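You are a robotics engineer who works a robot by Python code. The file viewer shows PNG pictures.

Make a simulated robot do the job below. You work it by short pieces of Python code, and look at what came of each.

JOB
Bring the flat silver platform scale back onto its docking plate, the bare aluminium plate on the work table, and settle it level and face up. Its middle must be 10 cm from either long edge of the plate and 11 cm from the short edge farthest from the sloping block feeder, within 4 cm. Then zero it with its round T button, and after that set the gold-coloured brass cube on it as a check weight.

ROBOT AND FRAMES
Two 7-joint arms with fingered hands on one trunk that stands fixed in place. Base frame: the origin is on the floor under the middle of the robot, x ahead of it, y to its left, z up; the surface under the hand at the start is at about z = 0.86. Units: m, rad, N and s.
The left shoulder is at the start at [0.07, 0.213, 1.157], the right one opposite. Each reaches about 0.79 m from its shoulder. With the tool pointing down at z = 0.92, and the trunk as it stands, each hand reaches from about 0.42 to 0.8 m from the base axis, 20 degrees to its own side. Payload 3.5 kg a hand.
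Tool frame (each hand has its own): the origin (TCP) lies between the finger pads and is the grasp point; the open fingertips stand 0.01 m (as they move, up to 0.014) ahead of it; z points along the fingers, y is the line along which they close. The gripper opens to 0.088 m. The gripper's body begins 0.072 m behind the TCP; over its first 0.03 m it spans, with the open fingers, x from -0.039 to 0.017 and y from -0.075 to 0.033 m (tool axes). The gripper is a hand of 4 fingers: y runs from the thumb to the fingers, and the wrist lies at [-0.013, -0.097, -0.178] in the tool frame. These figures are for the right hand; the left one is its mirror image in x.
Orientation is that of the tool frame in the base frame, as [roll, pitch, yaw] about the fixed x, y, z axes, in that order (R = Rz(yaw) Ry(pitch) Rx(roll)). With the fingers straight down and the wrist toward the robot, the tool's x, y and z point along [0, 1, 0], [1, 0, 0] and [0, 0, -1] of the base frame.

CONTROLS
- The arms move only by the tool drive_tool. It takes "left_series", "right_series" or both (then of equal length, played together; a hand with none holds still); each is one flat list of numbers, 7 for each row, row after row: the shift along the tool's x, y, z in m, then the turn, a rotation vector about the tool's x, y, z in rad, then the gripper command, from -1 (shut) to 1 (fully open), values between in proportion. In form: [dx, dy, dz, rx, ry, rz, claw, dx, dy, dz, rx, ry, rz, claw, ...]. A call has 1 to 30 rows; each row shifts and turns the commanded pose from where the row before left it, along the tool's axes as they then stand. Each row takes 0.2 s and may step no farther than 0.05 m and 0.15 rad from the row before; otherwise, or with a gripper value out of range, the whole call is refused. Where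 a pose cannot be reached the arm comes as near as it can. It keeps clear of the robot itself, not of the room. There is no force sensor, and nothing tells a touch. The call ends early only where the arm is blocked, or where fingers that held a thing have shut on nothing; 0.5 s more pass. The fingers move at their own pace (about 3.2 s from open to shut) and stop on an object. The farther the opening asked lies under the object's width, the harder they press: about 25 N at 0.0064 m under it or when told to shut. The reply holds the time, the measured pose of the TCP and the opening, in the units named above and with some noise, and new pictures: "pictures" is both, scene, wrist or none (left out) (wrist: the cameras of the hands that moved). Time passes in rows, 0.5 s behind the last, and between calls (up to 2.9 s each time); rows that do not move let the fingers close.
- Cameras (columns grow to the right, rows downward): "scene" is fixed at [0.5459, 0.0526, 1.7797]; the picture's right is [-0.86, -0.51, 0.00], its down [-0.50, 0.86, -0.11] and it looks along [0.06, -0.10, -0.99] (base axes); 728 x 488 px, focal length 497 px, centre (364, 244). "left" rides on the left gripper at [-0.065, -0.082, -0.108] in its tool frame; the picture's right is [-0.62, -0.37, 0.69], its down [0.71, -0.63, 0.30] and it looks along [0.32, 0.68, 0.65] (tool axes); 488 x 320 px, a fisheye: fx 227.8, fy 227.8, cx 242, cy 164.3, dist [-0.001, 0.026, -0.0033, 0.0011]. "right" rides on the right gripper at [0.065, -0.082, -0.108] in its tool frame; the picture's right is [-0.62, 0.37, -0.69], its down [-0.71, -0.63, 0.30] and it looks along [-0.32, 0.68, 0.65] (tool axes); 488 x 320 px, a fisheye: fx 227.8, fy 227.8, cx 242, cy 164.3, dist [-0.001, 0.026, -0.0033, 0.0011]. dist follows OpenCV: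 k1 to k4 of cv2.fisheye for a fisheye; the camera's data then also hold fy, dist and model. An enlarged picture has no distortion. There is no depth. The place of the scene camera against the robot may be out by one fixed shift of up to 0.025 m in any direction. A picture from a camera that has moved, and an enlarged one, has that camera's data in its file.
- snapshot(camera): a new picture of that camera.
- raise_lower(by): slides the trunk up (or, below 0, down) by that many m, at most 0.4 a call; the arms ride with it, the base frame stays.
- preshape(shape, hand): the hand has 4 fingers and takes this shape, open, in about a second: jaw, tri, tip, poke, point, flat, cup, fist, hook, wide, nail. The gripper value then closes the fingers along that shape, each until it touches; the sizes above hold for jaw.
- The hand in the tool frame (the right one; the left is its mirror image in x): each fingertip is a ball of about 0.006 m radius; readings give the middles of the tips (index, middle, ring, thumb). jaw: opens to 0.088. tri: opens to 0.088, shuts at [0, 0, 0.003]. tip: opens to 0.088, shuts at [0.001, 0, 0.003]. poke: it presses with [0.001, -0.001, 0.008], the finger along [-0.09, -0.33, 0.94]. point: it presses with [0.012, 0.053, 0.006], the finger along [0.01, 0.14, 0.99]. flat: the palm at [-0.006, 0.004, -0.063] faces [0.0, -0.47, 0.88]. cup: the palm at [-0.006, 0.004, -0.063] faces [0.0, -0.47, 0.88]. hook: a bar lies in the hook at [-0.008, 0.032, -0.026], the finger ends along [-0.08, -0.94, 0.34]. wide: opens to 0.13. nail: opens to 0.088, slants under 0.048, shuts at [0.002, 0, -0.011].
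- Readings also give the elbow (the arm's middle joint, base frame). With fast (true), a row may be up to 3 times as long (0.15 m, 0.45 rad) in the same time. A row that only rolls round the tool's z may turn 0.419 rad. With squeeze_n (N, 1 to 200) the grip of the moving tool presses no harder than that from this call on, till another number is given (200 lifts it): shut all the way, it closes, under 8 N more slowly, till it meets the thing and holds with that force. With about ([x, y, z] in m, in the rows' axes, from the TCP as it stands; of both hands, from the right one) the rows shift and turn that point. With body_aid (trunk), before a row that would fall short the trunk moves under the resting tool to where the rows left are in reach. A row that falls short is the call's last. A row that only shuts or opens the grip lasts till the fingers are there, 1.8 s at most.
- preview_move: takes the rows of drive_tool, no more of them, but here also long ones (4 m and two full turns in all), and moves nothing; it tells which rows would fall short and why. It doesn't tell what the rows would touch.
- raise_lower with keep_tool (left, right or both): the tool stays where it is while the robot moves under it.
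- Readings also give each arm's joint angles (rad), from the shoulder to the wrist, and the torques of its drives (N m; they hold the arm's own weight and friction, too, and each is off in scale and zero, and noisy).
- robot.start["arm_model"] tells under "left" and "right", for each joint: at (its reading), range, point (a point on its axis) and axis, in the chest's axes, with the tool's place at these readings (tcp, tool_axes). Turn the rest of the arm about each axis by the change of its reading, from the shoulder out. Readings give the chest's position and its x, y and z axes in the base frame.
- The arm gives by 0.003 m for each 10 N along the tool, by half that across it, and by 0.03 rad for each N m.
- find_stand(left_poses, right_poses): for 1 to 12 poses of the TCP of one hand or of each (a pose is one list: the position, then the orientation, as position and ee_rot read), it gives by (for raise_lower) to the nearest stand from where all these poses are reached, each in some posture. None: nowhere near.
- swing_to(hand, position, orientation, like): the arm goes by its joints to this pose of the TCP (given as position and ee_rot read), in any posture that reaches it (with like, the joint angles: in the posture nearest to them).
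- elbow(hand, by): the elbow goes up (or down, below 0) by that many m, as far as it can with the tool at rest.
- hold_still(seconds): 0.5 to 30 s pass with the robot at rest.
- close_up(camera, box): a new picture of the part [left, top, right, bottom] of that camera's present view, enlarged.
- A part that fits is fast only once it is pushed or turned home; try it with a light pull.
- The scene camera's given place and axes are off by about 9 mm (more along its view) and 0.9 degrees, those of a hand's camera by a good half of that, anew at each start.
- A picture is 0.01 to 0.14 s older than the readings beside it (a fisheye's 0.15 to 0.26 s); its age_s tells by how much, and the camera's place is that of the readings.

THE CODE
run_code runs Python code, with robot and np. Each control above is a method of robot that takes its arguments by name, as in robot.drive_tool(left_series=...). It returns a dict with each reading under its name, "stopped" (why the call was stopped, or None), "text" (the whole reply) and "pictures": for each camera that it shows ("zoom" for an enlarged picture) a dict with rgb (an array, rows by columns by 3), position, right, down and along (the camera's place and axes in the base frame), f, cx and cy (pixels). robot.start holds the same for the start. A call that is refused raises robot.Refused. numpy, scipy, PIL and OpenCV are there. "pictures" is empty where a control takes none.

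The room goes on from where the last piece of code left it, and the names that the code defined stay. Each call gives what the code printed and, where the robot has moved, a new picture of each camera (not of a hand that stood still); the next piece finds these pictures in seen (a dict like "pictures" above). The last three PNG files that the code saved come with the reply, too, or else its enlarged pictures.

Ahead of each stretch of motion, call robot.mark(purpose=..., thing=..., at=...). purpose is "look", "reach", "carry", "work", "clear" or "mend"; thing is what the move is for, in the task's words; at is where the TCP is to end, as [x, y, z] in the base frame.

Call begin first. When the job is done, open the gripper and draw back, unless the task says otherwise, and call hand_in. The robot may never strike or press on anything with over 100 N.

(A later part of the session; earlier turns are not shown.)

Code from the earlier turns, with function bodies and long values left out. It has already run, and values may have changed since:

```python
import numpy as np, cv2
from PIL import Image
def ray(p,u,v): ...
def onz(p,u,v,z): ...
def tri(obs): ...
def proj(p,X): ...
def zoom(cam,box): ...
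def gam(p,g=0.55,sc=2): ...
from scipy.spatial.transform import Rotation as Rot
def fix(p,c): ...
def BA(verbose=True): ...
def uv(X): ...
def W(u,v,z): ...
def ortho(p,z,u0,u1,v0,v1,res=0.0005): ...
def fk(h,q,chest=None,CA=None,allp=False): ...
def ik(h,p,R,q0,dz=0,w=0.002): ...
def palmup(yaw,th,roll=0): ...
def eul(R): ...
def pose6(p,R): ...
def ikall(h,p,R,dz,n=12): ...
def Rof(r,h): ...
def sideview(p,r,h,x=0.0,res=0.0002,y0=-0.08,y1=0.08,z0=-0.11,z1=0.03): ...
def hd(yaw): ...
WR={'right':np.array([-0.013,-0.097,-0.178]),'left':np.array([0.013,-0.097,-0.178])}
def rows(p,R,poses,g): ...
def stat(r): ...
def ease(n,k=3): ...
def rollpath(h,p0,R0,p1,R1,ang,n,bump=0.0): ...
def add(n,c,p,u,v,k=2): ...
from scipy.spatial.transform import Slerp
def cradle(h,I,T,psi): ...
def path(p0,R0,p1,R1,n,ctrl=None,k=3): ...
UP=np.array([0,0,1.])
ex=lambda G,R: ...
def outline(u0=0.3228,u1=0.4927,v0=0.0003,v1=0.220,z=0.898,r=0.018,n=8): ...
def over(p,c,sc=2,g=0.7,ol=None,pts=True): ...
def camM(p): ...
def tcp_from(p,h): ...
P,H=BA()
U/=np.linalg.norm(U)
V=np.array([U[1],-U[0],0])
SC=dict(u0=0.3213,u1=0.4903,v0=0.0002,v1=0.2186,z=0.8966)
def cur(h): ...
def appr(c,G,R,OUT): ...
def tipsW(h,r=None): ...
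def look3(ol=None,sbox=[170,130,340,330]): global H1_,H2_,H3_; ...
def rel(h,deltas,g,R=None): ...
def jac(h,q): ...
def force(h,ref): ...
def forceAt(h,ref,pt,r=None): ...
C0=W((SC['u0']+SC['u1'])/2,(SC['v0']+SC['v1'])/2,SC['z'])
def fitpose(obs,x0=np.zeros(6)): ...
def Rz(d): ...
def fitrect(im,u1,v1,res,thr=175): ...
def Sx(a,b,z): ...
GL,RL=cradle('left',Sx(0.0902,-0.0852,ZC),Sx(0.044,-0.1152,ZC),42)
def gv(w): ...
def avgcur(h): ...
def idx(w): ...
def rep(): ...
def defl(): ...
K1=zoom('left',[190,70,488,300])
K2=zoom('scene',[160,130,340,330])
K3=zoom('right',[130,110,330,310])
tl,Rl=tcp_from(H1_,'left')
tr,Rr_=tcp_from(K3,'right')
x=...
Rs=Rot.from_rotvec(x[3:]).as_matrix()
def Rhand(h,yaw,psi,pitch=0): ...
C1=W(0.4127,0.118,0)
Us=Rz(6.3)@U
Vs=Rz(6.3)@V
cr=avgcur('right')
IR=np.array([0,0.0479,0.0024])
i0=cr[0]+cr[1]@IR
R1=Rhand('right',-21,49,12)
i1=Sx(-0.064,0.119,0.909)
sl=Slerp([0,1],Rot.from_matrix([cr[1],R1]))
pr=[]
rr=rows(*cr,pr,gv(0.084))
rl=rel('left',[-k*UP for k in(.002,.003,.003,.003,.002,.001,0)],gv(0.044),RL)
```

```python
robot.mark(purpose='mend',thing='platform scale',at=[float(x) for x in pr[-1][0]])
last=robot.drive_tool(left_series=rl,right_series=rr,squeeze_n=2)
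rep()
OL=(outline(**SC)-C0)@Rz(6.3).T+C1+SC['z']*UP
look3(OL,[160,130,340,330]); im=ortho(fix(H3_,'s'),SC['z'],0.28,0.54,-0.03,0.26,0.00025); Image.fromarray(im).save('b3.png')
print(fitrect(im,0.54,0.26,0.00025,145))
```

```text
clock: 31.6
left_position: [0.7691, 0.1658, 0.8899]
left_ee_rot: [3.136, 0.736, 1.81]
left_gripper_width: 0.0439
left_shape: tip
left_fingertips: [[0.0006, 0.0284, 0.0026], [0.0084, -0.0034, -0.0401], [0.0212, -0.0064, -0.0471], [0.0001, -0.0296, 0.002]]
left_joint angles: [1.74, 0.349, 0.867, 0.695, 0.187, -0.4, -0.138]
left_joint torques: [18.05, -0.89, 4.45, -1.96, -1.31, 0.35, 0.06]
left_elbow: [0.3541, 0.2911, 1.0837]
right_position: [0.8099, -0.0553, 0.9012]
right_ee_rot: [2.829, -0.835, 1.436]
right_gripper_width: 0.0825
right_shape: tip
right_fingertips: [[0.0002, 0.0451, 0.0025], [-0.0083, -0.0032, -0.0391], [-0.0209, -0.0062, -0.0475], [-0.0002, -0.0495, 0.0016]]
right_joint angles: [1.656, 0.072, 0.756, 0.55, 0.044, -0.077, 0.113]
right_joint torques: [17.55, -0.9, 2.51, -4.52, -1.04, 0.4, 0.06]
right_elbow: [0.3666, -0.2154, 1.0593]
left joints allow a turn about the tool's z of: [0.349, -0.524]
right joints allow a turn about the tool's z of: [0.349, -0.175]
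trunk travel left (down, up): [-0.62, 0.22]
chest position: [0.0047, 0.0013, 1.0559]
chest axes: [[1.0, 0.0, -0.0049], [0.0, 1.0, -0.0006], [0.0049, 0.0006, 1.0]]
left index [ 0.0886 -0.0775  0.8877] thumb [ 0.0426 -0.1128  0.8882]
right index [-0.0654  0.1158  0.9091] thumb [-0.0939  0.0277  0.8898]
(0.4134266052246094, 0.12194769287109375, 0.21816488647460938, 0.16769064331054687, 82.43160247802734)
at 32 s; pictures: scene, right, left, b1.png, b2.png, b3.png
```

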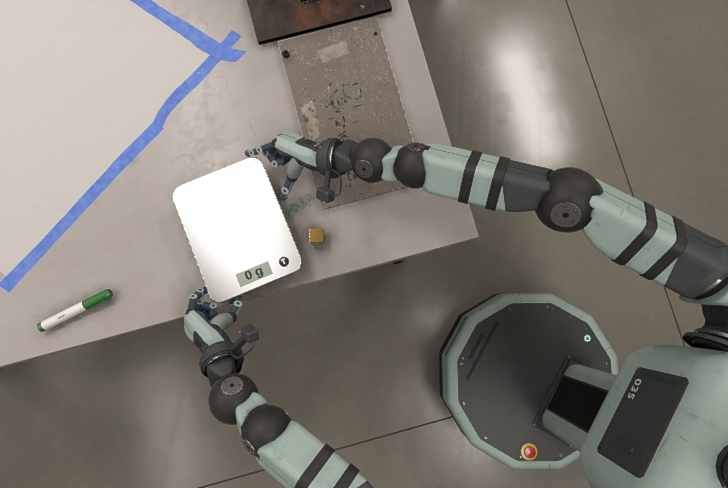

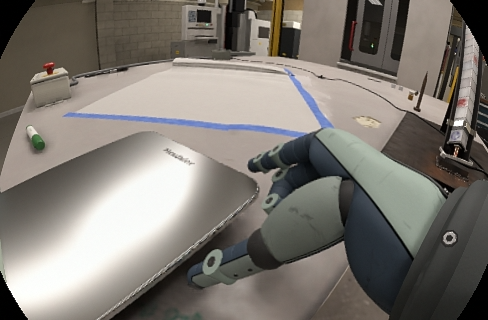

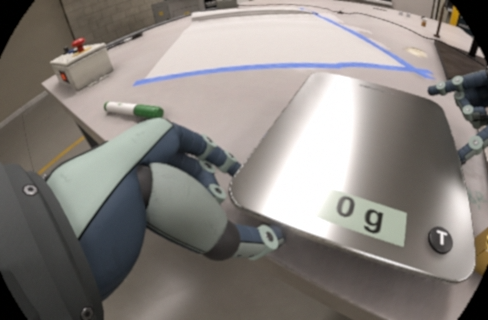

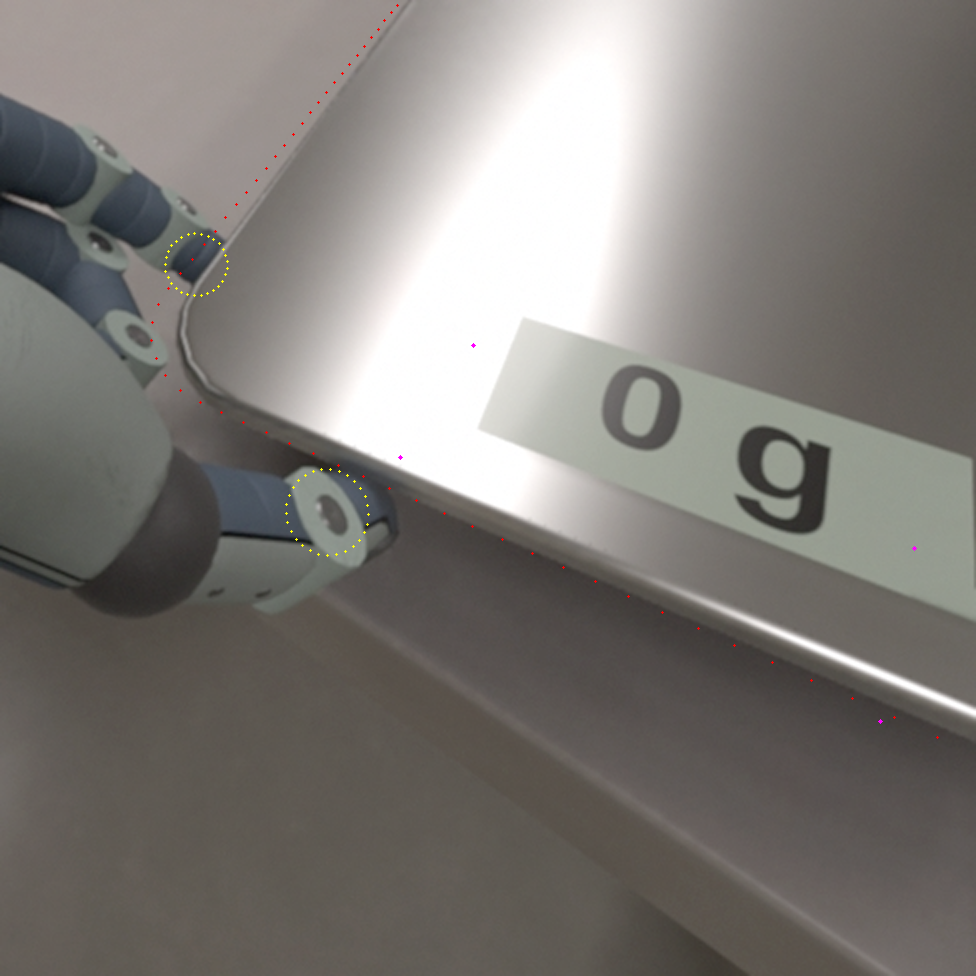

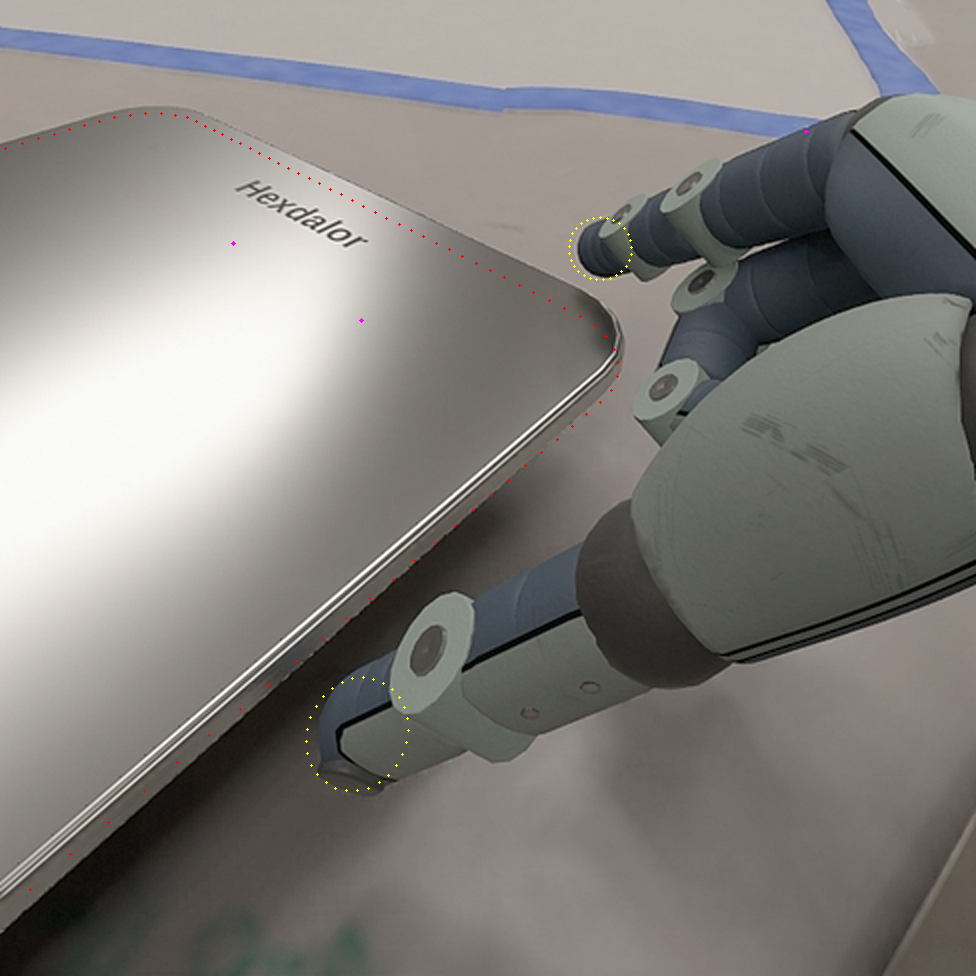

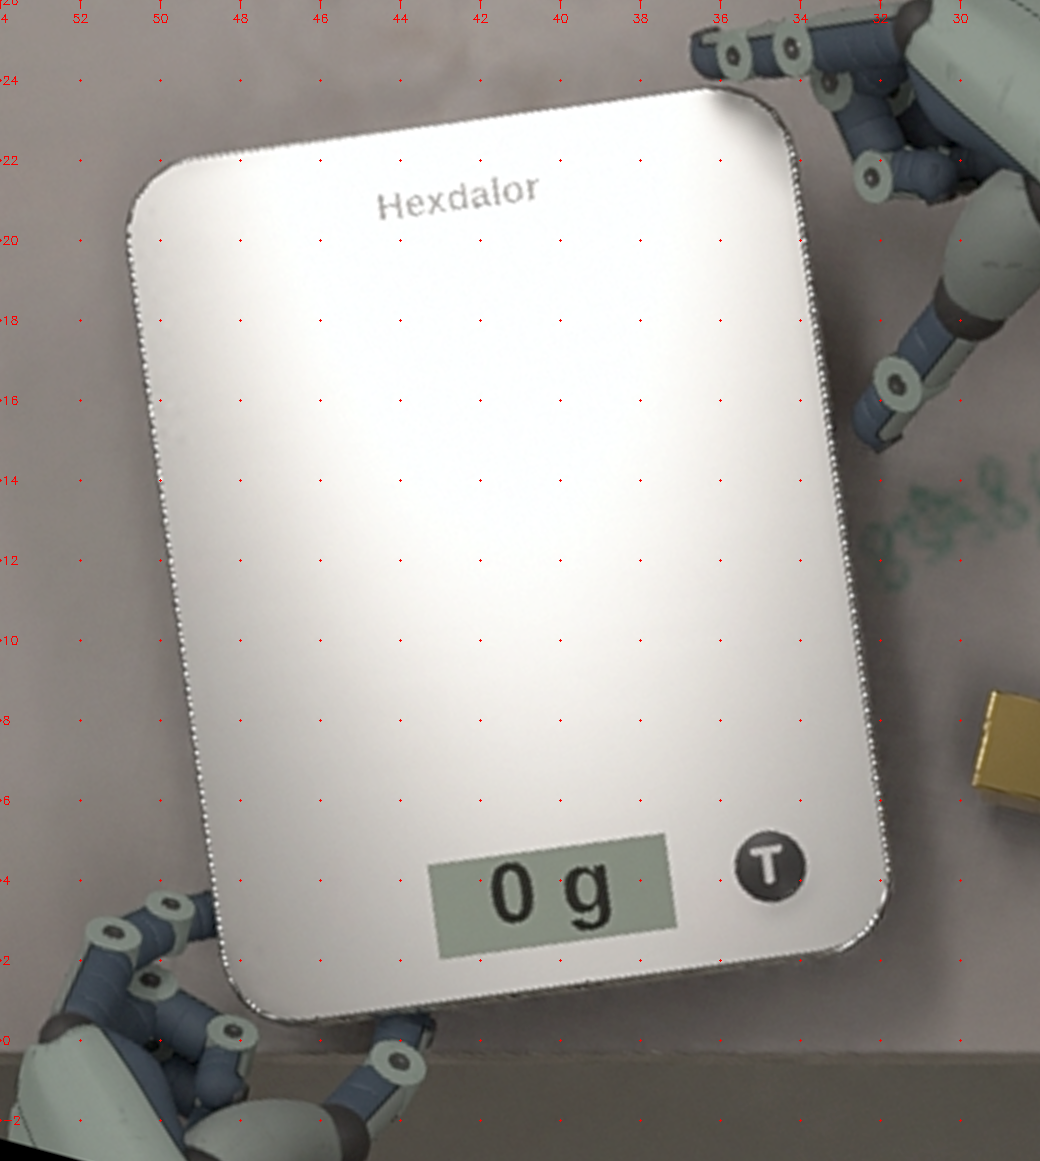

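```python
C1=W(0.4134,0.122,0); Us=Rz(7.57)@U; Vs=Rz(7.57)@V
cr=avgcur('right'); IRn=np.array(last['right_fingertips'][0]); i0=cr[0]+cr[1]@IRn
print('index now',(i0-C1)@Us,(i0-C1)@Vs,i0[2])
IR=np.array([0,0.0478,0.0018]); i0=cr[0]+cr[1]@IR
R1=Rhand('right',-22,51,12); R2=Rhand('right',-22,47,2)
sl=Slerp([0,1],Rot.from_matrix([cr[1],R1])); i1=Sx(-0.066,0.1175,0.892)
pr=[]
for tr_,tp,tz in[(.6,.6,0.05),(1,1,.25),(1,1,.65),(1,1,1)]:
    R=sl(tr_).as_matrix(); pr.append((i0+(i1-i0)*[tp,tp,tz]-R@IR,R))
print(np.linalg.norm(pr[-1][0]+R1@WR['right']-[.072,-.212,1.056]))
dl=[np.zeros(3)]*4
Pv=Sx(0.06,-0.094,0); T=np.array([-0.010,0.002,0]); sl=Slerp([0,1],Rot.from_matrix([R1,R2])); tp=0
ic=Sx(-0.063,0.1135,0.8905)
for t in ease(9,3):
    t=min(t,1); R=sl(t).as_matrix(); m=i1+(ic-i1)*min(1,t*8); ip=Pv+Rz(-9.5*t)@(m-Pv)+T*t; pr.append((ip-R@IR,R)); dl.append(np.array([-0.011,-0.001,0])*(t-tp)); tp=t
print('new centre',Pv+Rz(-9.5)@(C1-Pv)+T)
rr=rows(*cr,pr,1); rl=rel('left',dl,gv(0.044),RL)
pv=robot.preview_move(left_series=rl,right_series=rr); print(pv['text'])
if pv['text'].startswith('every row'):
    robot.mark(purpose='mend',thing='platform scale',at=[float(x) for x in pr[-1][0]])
    last=robot.drive_tool(left_series=rl,right_series=rr,squeeze_n=5); rep()
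    look3(None,[160,130,340,330]); im=ortho(fix(H3_,'s'),SC['z'],0.26,0.52,-0.05,0.24,0.00025); Image.fromarray(im).save('b3.png')
    print(fitrect(im,0.52,0.24,0.00025,145))
```

```text
index now -0.06829122992360505 0.1106205875239488 0.9082140301942747
0.5914144355846351
new centre [0.7778 0.0486 0.    ]
every row is in reach
left fingertips at the last pose, as now bent (base frame): [[0.786, 0.169, 0.889], [0.747, 0.196, 0.915], [0.741, 0.209, 0.912], [0.73, 0.156, 0.889]]
right fingertips at the last pose, as now bent (base frame): [[0.808, -0.075, 0.89], [0.749, -0.09, 0.911], [0.741, -0.103, 0.907], [0.72, -0.04, 0.887]]
clock: 34.8
left_position: [0.7573, 0.1651, 0.8907]
left_ee_rot: [3.132, 0.733, 1.809]
left_gripper_width: 0.0439
left_shape: tip
left_fingertips: [[-0.0006, 0.028, 0.0046], [0.0084, -0.0034, -0.0401], [0.0212, -0.0064, -0.0471], [0.0005, -0.0298, 0.0028]]
left_joint angles: [1.785, 0.408, 0.866, 0.84, 0.194, -0.326, -0.141]
left_joint torques: [17.61, -2.41, 5.33, -1.72, -1.56, 0.2, 0.1]
left_elbow: [0.3465, 0.3117, 1.0992]
right_position: [0.7646, -0.0609, 0.8909]
right_ee_rot: [3.084, -0.821, 1.224]
right_gripper_width: 0.0774
right_shape: tip
right_fingertips: [[0.0011, 0.0492, 0.0028], [-0.0083, -0.0032, -0.0391], [-0.0209, -0.0062, -0.0475], [0.0004, -0.0498, 0.0004]]
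right_joint angles: [1.805, 0.227, 0.836, 0.951, 0.211, 0.007, 0.145]
right_joint torques: [17.17, -2.28, 4.53, -3.27, -1.28, 0.05, 0.09]
right_elbow: [0.3607, -0.2581, 1.1066]
left joints allow a turn about the tool's z of: [0.524, -0.524]
right joints allow a turn about the tool's z of: [0.524, -0.873]
trunk travel left (down, up): [-0.62, 0.22]
chest position: [0.0047, 0.0012, 1.056]
chest axes: [[1.0, 0.0, -0.005], [0.0, 1.0, -0.0005], [0.005, 0.0005, 1.0]]
left index [ 0.0807 -0.087   0.8879] thumb [ 0.0369 -0.1247  0.8881]
right index [-0.0988  0.0823  0.8917] thumb [-0.1266 -0.0127  0.889 ]
(0.3935585632324219, 0.11897235870361327, 0.16648590087890625, 0.2415937194824219, 0.47745373845100403)
at 35 s; pictures: scene, right, left, b1.png, b2.png, b3.png
```

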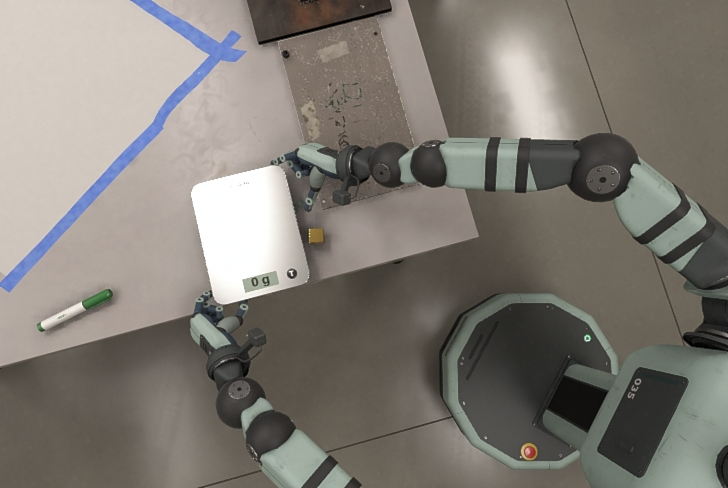

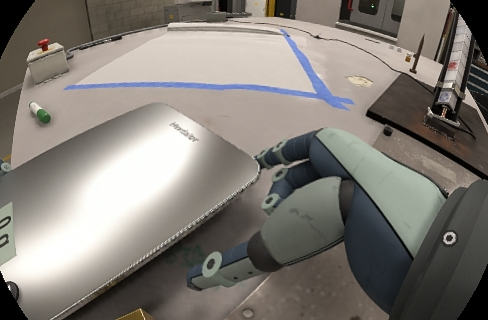

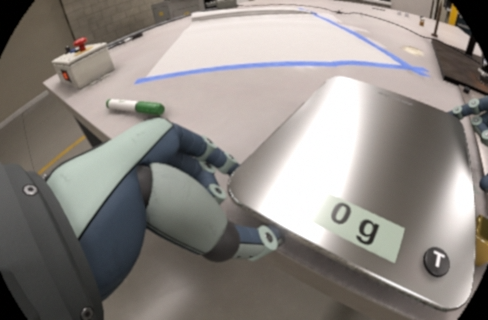

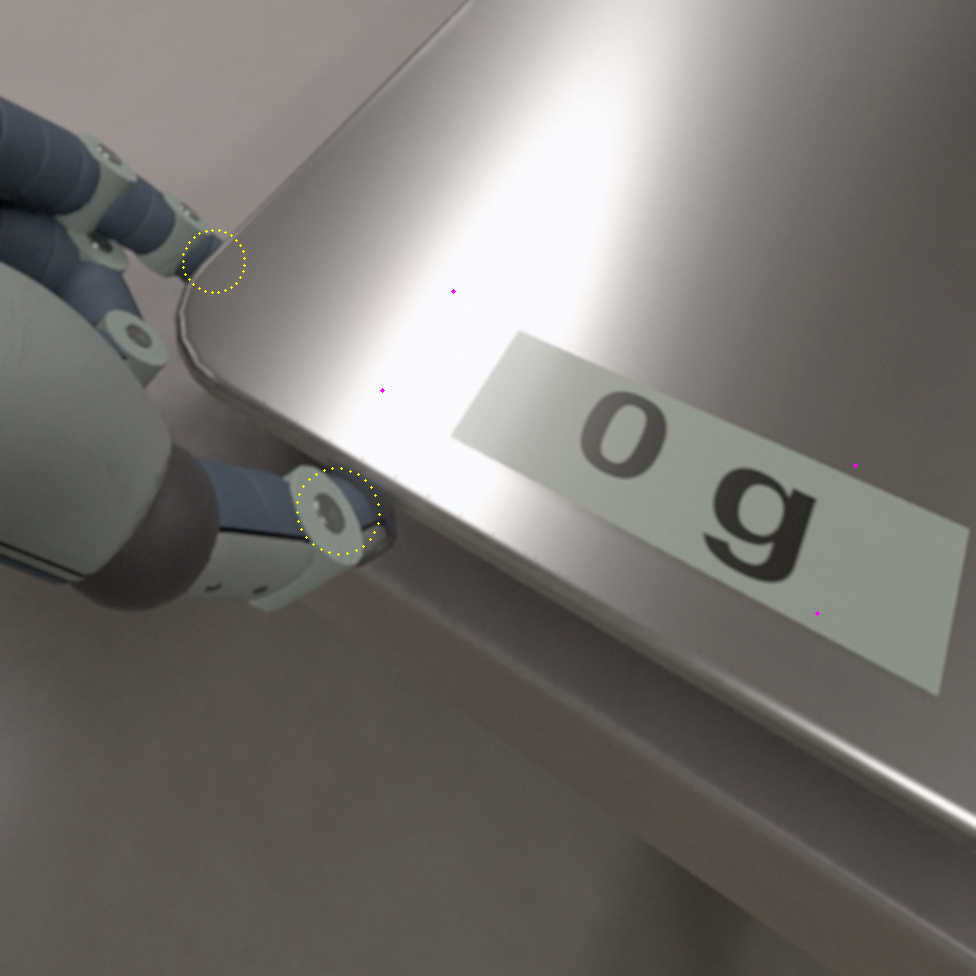

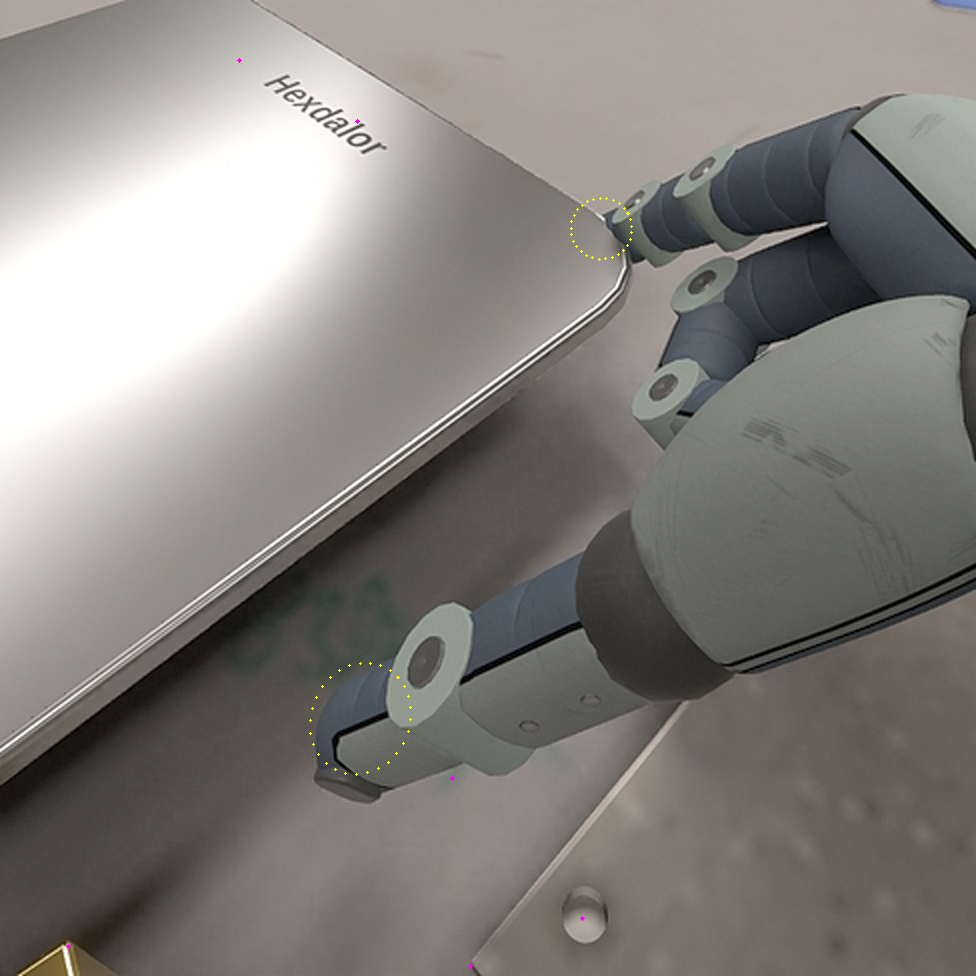

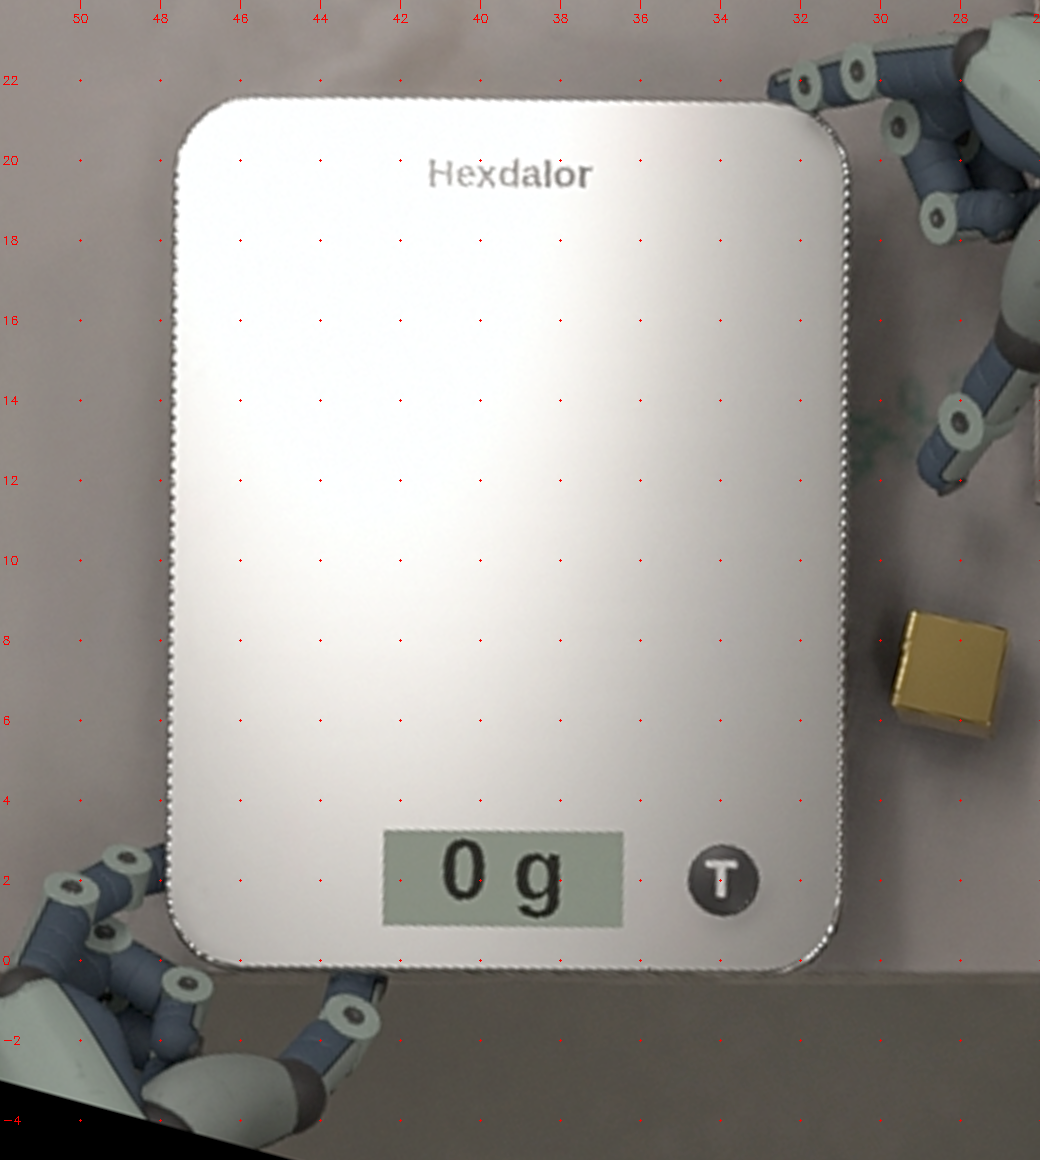

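```python
C1=W(0.3934,0.1065,0); Us=Rz(-0.5)@U; Vs=Rz(-0.5)@V; OUTL=Us-Vs; OUTR=-OUTL
YU=np.degrees(np.arctan2(Us[1],Us[0])); ZC=0.877
def idx(w): return np.array([0,np.interp(w,[0.044,0.084,0.088],[0.028,0.047,0.048]),0.003])
def thb(w): return np.array([0,-np.interp(w,[0.044,0.084,0.088],[0.0293,0.0485,0.05]),0.0028])
RR=Rhand('right',YU-90+24.5,48); RL=Rhand('left',YU-31,46)
iR=Sx(-0.0845+0.0573*np.sin(np.radians(24.5)),0.1092,ZC); GR=iR-RR@idx(0.044)
iL=Sx(0.0845,-0.1092+0.0573*np.sin(np.radians(31)),ZC); GL=iL-RL@idx(0.044)
for h,G,R,sy in(('right',GR,RR,-.212),('left',GL,RL,.214)): print(h,G,np.linalg.norm(G+R@WR[h]-[.072,sy,1.056]).round(4))
cl,cr=avgcur('left'),avgcur('right')
ws=np.concatenate([[0.088],np.linspace(0.088,0.044,10)[1:],[0.044]*4]); n=len(ws)
i0=cr[0]+cr[1]@idx(0.088); print('RI now',(i0-C1)@Us,(i0-C1)@Vs,i0[2])
sl=Slerp([0,1],Rot.from_matrix([cr[1],RR])); pr=[]
bs=[.116,.119,.120,.120,.120,.120,.120,.119,.118,.117,.115,.1125,.1105,.1092]
for k,w in enumerate(ws):
    t=(k+1)/n; R=sl(t).as_matrix(); a=((i0+(iR-i0)*t)-C1)@Us; z=i0[2]+(ZC-i0[2])*min(1,(k+1)/10)
    ip=Sx(a,bs[k],z); pr.append((ip-R@idx(w),R)); th=pr[-1][0]+R@thb(w); print(k,'RT',round((th-C1)@Us,4),round((th-C1)@Vs,4),round(th[2],4),'cube',np.linalg.norm((th-P['c1'])[:2]).round(3))
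j0=cl[0]+cl[1]@idx(0.044); t0=cl[0]+cl[1]@thb(0.044); print('L now',(j0-C1)@Us,(t0-C1)@Vs,j0[2])
pl=path(*cl,GL,RL,n,[np.array([cl[0][0],cl[0][1],GL[2]])+0.002*OUTL]*2)
rr=rows(*cr,pr,[gv(w) for w in ws]); rl=rows(*cl,pl,gv(0.044))
pv=robot.preview_move(left_series=rl,right_series=rr); print(pv['text'])
if pv['text'].startswith('every row'):
    robot.mark(purpose='mend',thing='platform scale',at=[float(x) for x in GR])
    last=robot.drive_tool(left_series=rl,right_series=rr,squeeze_n=3); rep()
    OL=(outline(**SC)-C0)@Rz(-0.5).T+C1+SC['z']*UP
    look3(OL,[160,130,340,330]); im=ortho(fix(H3_,'s'),SC['z'],0.26,0.52,-0.05,0.24,0.00025); Image.fromarray(im).save('b3.png')
    print(fitrect(im,0.52,0.24,0.00025,155))
```

```text
right [ 0.7871 -0.0642  0.879 ] 0.5804
left [0.757  0.1598 0.8791] 0.5647
RI now -0.06834966949166059 0.11011454842565586 0.889819209863282
0 RT -0.1064 0.026 0.8855 cube 0.042
1 RT -0.1047 0.0321 0.8845 cube 0.048
2 RT -0.1025 0.0375 0.8836 cube 0.054
3 RT -0.1003 0.0418 0.8827 cube 0.058
4 RT -0.098 0.0462 0.8817 cube 0.062
5 RT -0.0957 0.0505 0.8807 cube 0.067
6 RT -0.0934 0.0548 0.8797 cube 0.071
7 RT -0.0911 0.0581 0.8787 cube 0.075
8 RT -0.0888 0.0614 0.8776 cube 0.078
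9 RT -0.0864 0.0647 0.8766 cube 0.082
10 RT -0.086 0.0628 0.8767 cube 0.08
11 RT -0.0855 0.0603 0.8768 cube 0.078
12 RT -0.0851 0.0584 0.877 cube 0.076
13 RT -0.0846 0.0571 0.8771 cube 0.075
L now 0.0879300214805488 -0.11326278480727776 0.8887367925591485
every row is in reach
left fingertips at the last pose, as now bent (base frame): [[0.787, 0.164, 0.877], [0.748, 0.192, 0.901], [0.741, 0.205, 0.897], [0.731, 0.151, 0.878]]
right fingertips at the last pose, as now bent (base frame): [[0.827, -0.073, 0.878], [0.773, -0.093, 0.9], [0.765, -0.106, 0.895], [0.741, -0.044, 0.879]]
clock: 41.1
left_position: [0.758, 0.1598, 0.8791]
left_ee_rot: [-3.131, 0.801, 1.819]
left_gripper_width: 0.043
left_shape: tip
left_fingertips: [[0.0005, 0.0265, 0.0032], [0.0084, -0.0034, -0.0401], [0.0212, -0.0064, -0.0471], [-0.0001, -0.0277, 0.0026]]
left_joint angles: [1.728, 0.419, 0.901, 0.817, 0.133, -0.332, -0.124]
left_joint torques: [17.45, -1.74, 4.98, -1.2, -1.3, 0.19, 0.0]
left_elbow: [0.3489, 0.3137, 1.0817]
right_position: [0.7886, -0.0623, 0.879]
right_ee_rot: [-3.14, -0.838, 1.213]
right_gripper_width: 0.0657
right_shape: tip
right_fingertips: [[-0.0006, 0.042, 0.0036], [-0.0075, -0.0028, -0.0409], [-0.0209, -0.0062, -0.0475], [-0.0006, -0.0297, 0.0033]]
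right_joint angles: [1.676, 0.119, 0.831, 0.599, 0.166, -0.227, 0.131]
right_joint torques: [18.24, -0.18, 2.95, -3.44, -0.98, 0.36, 0.0]
right_elbow: [0.3643, -0.2294, 1.0675]
left joints allow a turn about the tool's z of: [0.524, -0.698]
right joints allow a turn about the tool's z of: [0.349, -0.524]
trunk travel left (down, up): [-0.62, 0.22]
chest position: [0.0045, 0.0014, 1.056]
chest axes: [[1.0, 0.0, -0.0047], [-0.0001, 1.0, -0.0007], [0.0047, 0.0007, 1.0]]
left index [ 0.084  -0.08    0.8763] thumb [ 0.0375 -0.1078  0.8776]
right index [-0.0522  0.1215  0.8761] thumb [-0.0826  0.0565  0.8764]
(0.39461772918701177, 0.1043092803955078, 0.16377926635742188, 0.217716796875, 3.416588068008423)
at 42 s; pictures: scene, right, left, b1.png, b2.png, b3.png
```

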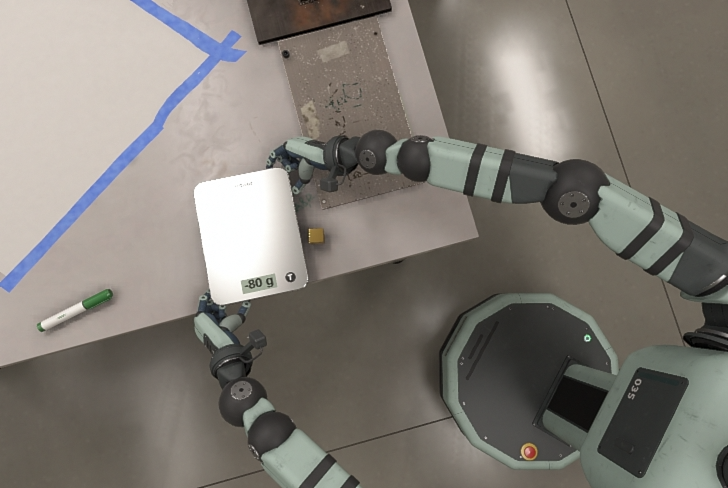

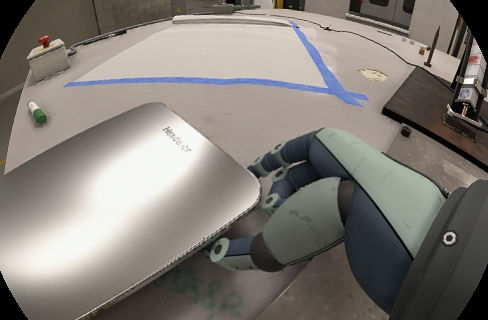

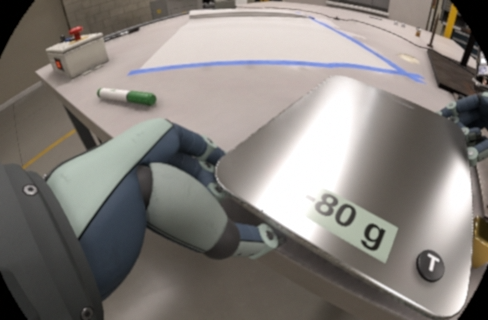

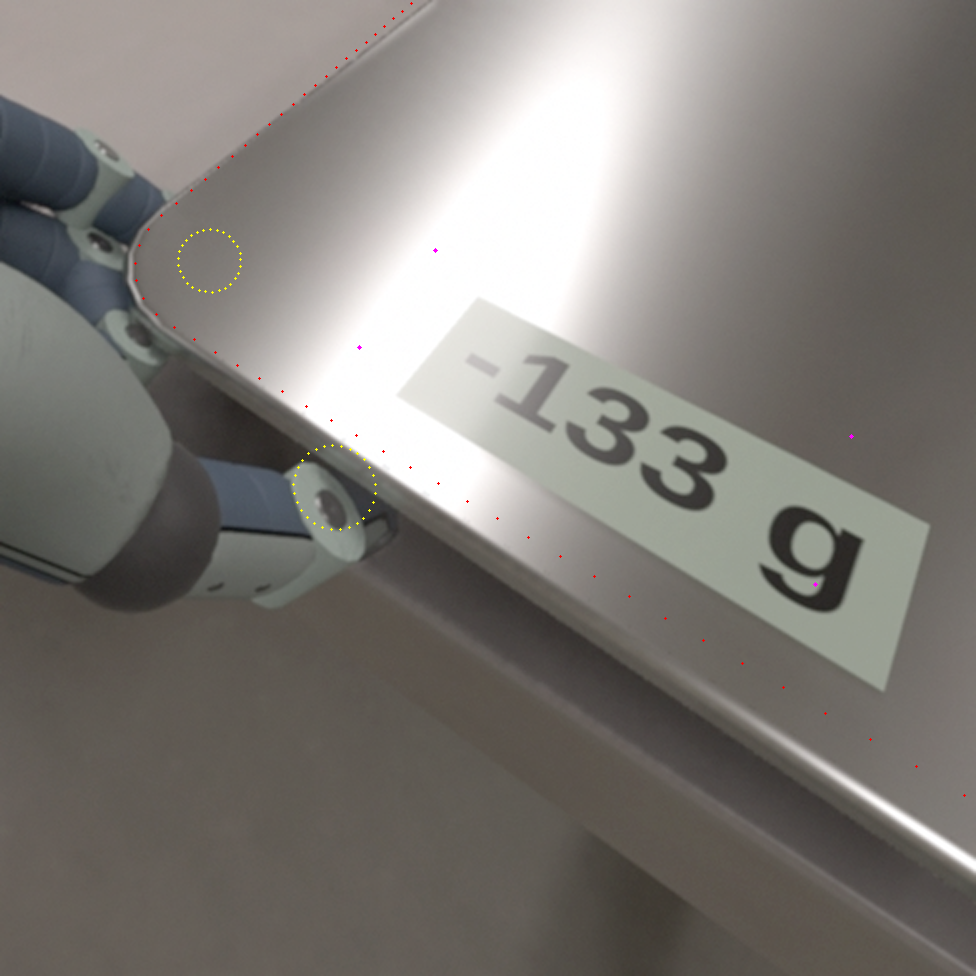

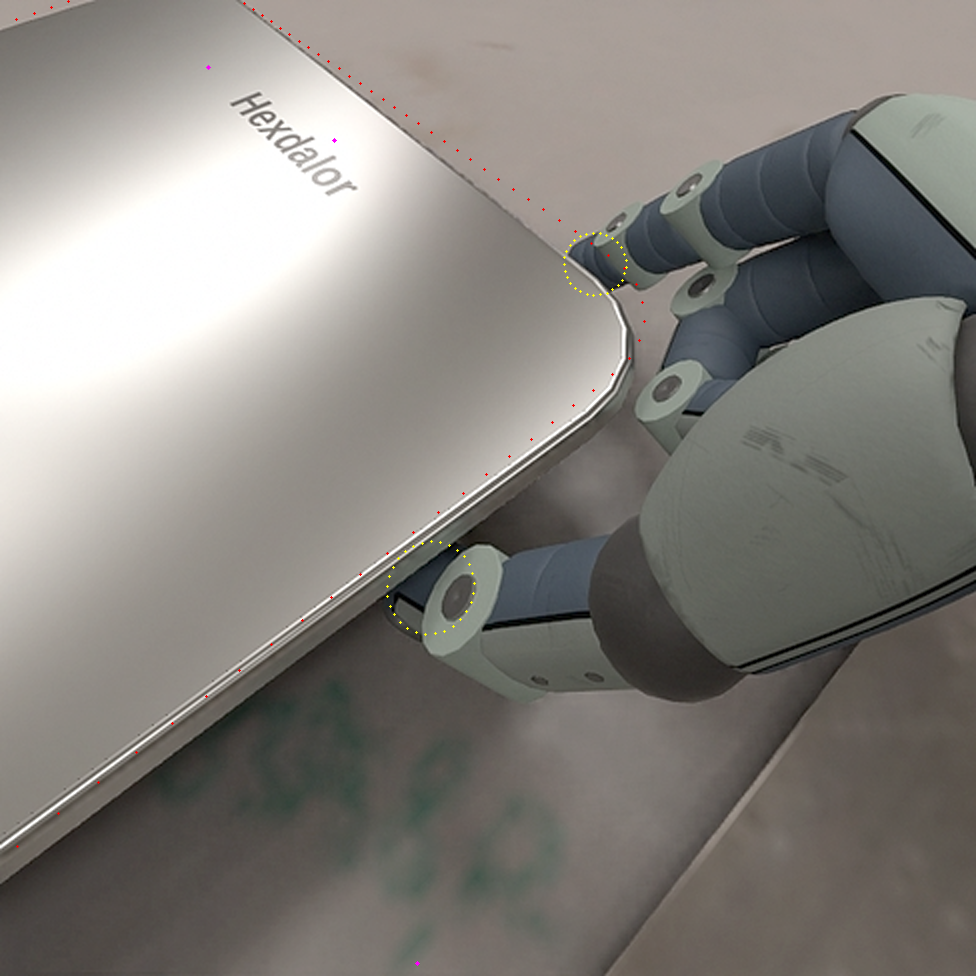

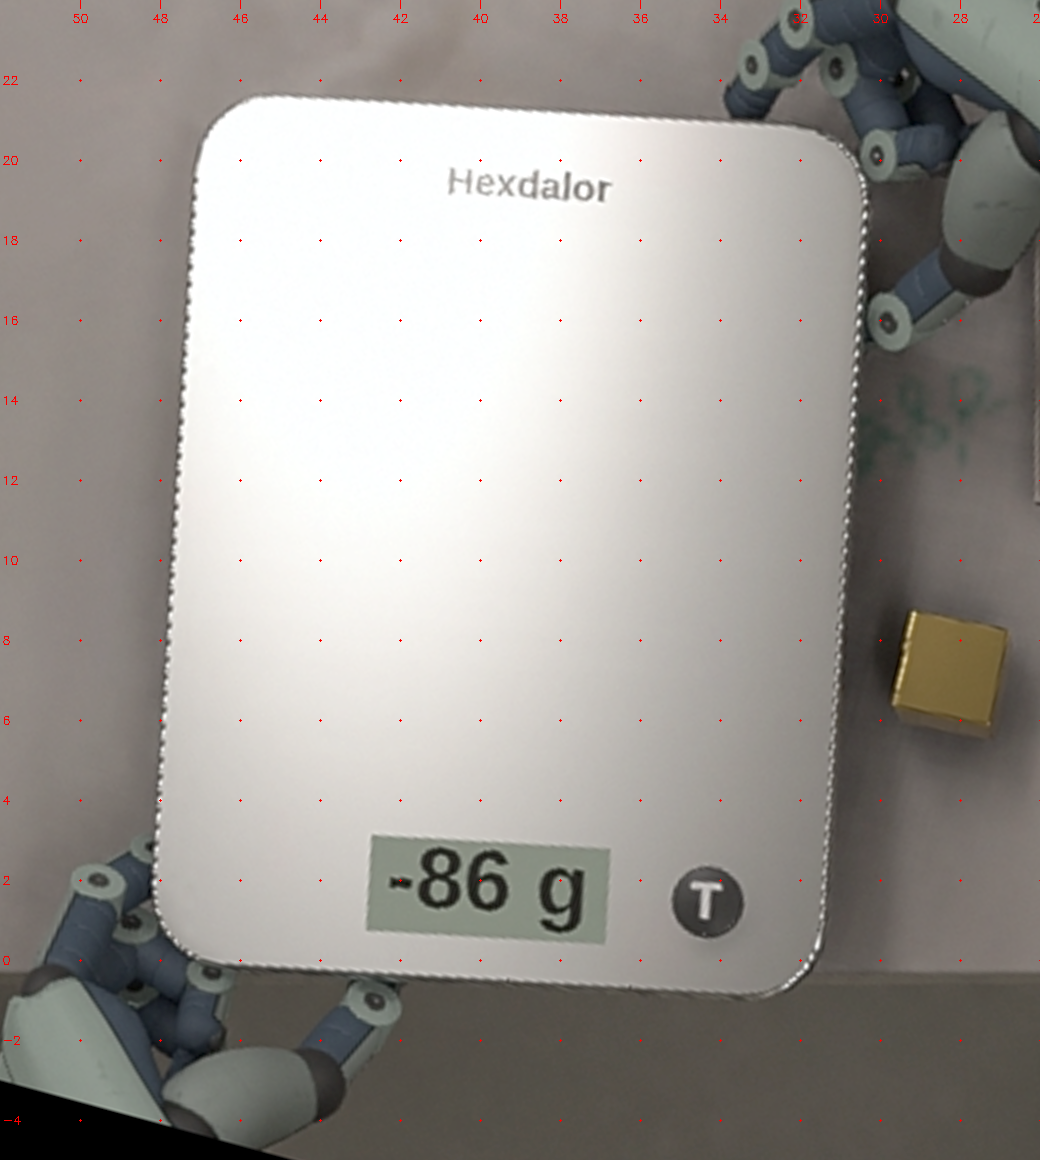

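```python
def look(box=[160,130,340,330],z=SC['z'],rg=(0.26,0.54,-0.05,0.26)):
    global H1_,H2_,H3_
    H3_=zoom('scene',box); H1_=zoom('left',[170,50,488,310]); H2_=zoom('right',[160,110,330,280])
    Image.fromarray(gam(H1_,0.7,2)).save('b1.png');Image.fromarray(gam(H2_,0.7,2)).save('b2.png')
    im=ortho(fix(H3_,'s'),z,*rg,0.00025); Image.fromarray(im).save('b3.png'); print(fitrect(im,rg[1],rg[3],0.00025,155))
look()
```

```text
(0.39478958129882813, 0.10431930541992188, 0.1638011474609375, 0.21773684692382814, 3.5137500762939453)
at 42 s; pictures: b1.png, b2.png, b3.png
```

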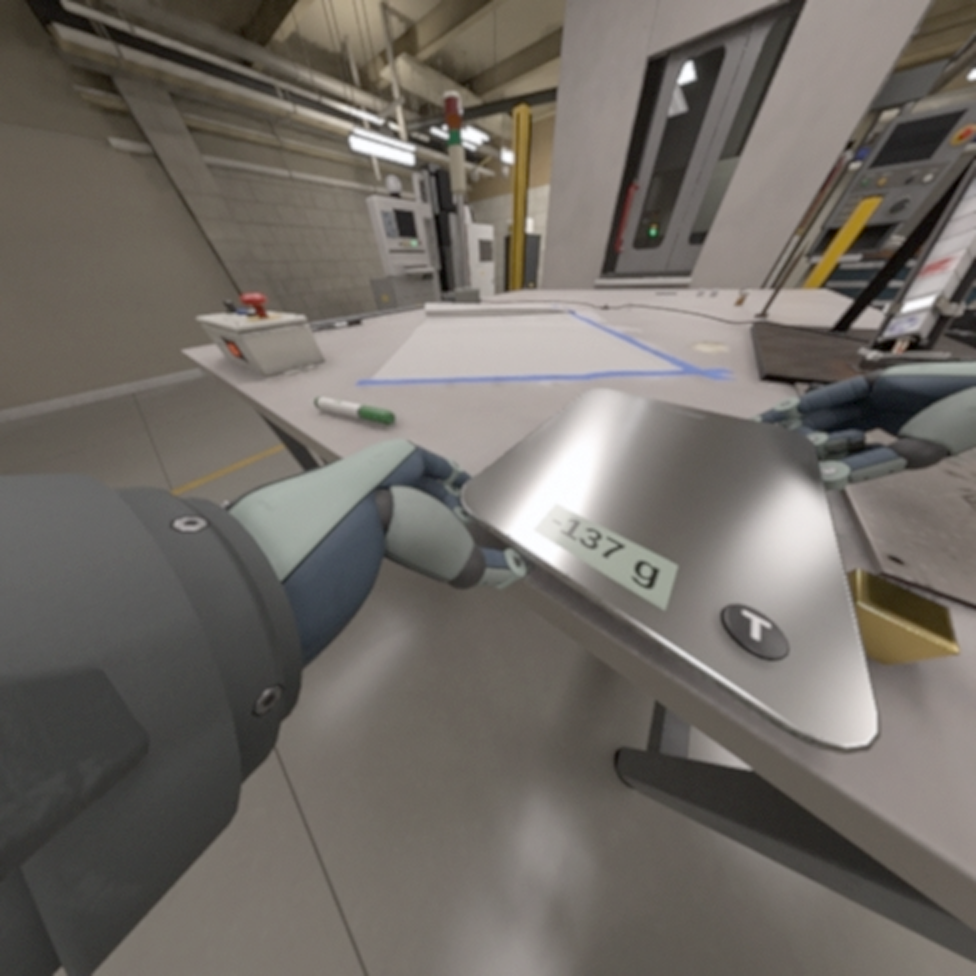

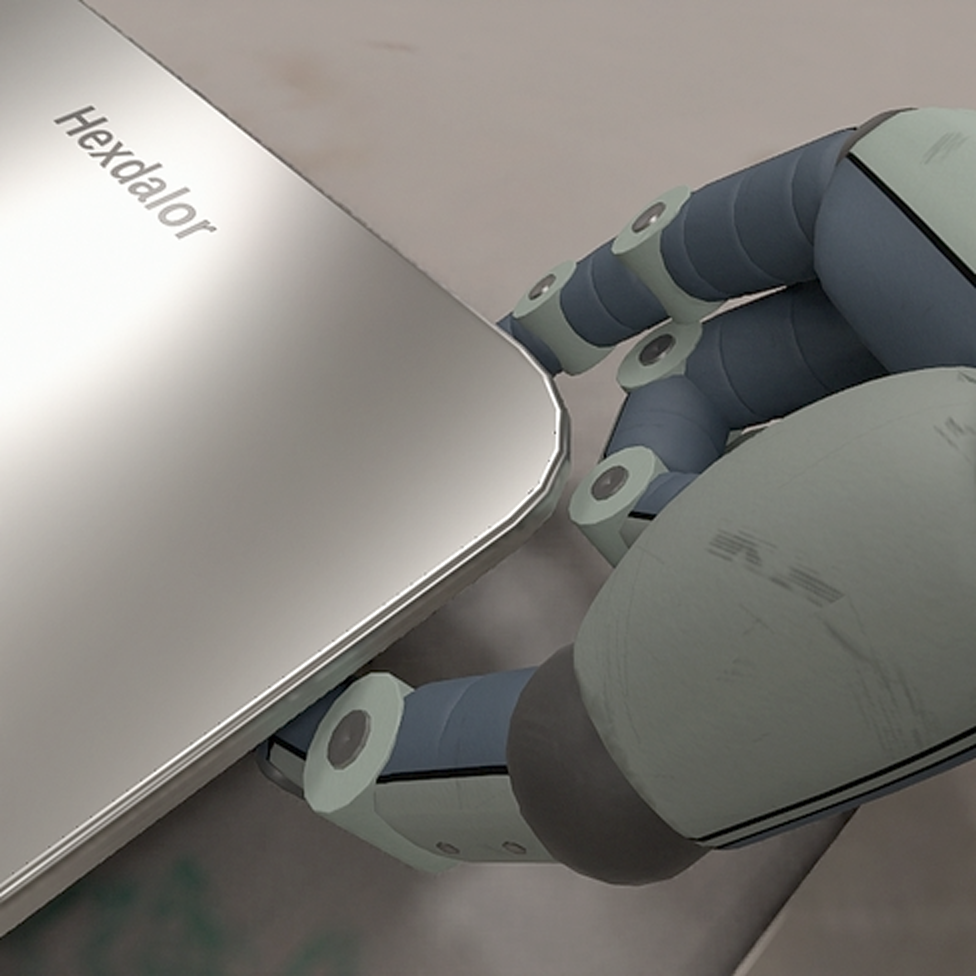

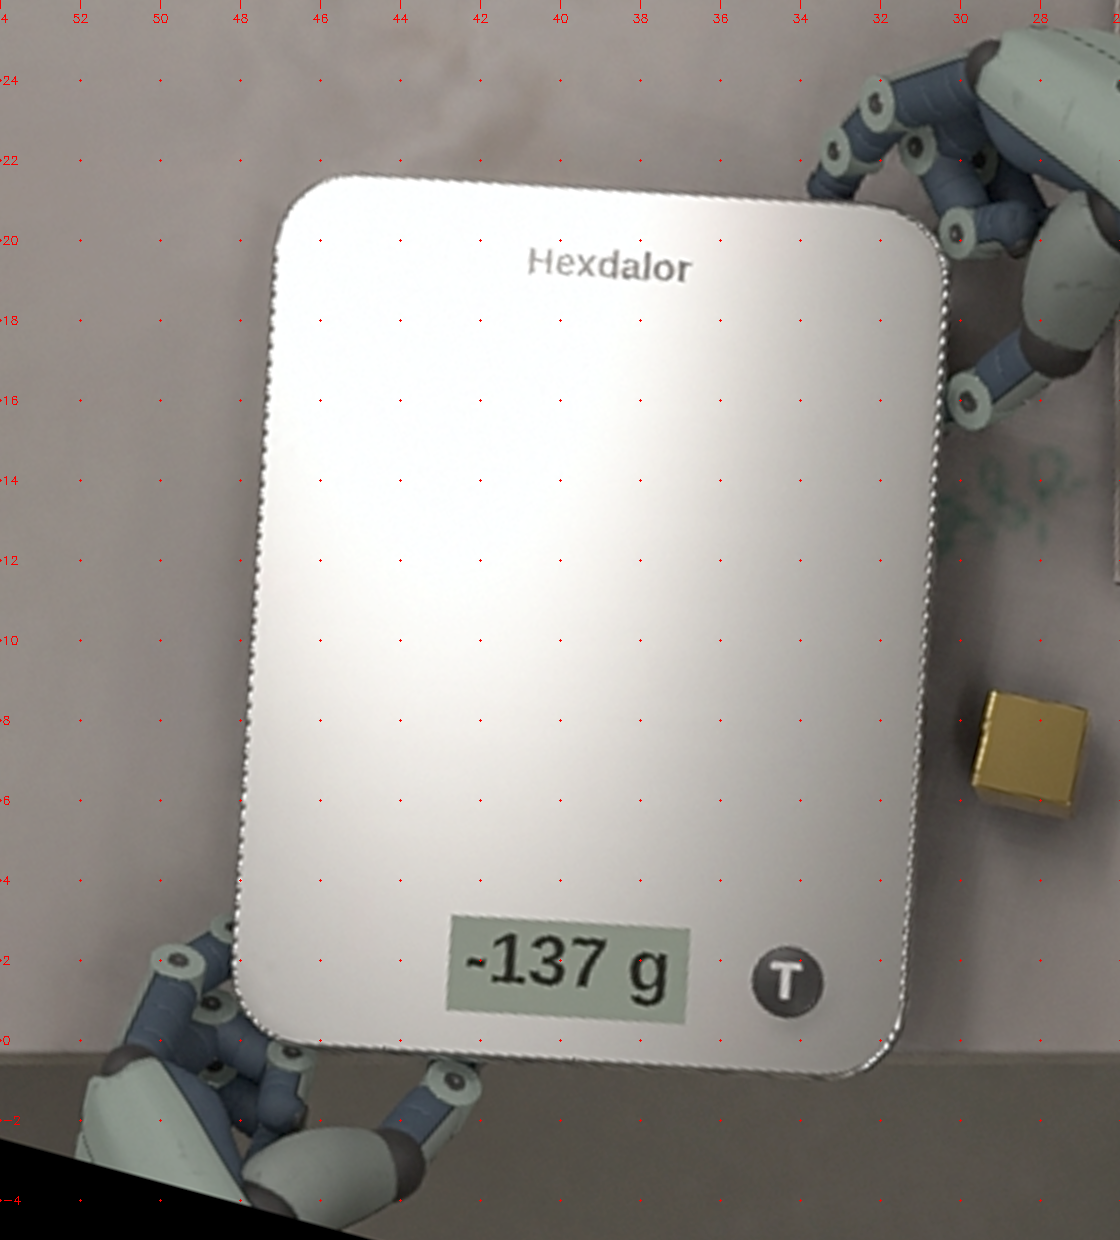

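```python
C1=W(0.3925,0.1040,0); Us=Rz(-3.5)@U; Vs=Rz(-3.5)@V; OUTL=Us-Vs; OUTR=-OUTL
robot.mark(purpose='mend',thing='platform scale',at=[float(x) for x in GR-0.003*Vs])
last=robot.drive_tool(right_series=rel('right',[-0.001*Vs-0.0003*Us]*3,gv(0.039),RR),squeeze_n=3); rep(); look()
```

```text
clock: 43.2
left_position: [0.758, 0.1595, 0.8792]
left_ee_rot: [-3.134, 0.801, 1.817]
left_gripper_width: 0.0431
left_shape: tip
left_fingertips: [[-0.0001, 0.0281, 0.0027], [0.0084, -0.0034, -0.0401], [0.0212, -0.0064, -0.0471], [-0.0001, -0.0277, 0.0026]]
left_joint angles: [1.728, 0.417, 0.901, 0.819, 0.133, -0.332, -0.124]
left_joint torques: [17.21, -1.5, 4.67, -1.47, -1.15, 0.31, -0.01]
left_elbow: [0.3469, 0.3121, 1.0808]
right_position: [0.7856, -0.0624, 0.8804]
right_ee_rot: [3.14, -0.838, 1.215]
right_gripper_width: 0.0382
right_shape: tip
right_fingertips: [[0.0001, 0.0254, 0.0037], [-0.0077, -0.0021, -0.0395], [-0.0205, -0.0061, -0.0458], [0.0007, -0.0262, 0.0035]]
right_joint angles: [1.688, 0.131, 0.833, 0.637, 0.168, -0.204, 0.133]
right_joint torques: [17.22, -1.1, 3.11, -3.92, -1.02, 0.36, -0.01]
right_elbow: [0.3669, -0.2294, 1.0725]
right joints allow a turn about the tool's z of: [0.349, -0.524]
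trunk travel left (down, up): [-0.62, 0.22]
chest position: [0.0045, 0.0012, 1.056]
chest axes: [[1.0, -0.0001, -0.0047], [0.0001, 1.0, -0.0006], [0.0047, 0.0006, 1.0]]
left index [ 0.082  -0.0808  0.8772] thumb [ 0.0327 -0.1069  0.8776]
right index [-0.0543  0.1096  0.878 ] thumb [-0.0782  0.0639  0.8786]
(0.39445040893554695, 0.10459266662597658, 0.1640693359375, 0.21778530883789063, 3.3664608001708984)
at 43 s; pictures: scene, right, b1.png, b2.png, b3.png
```

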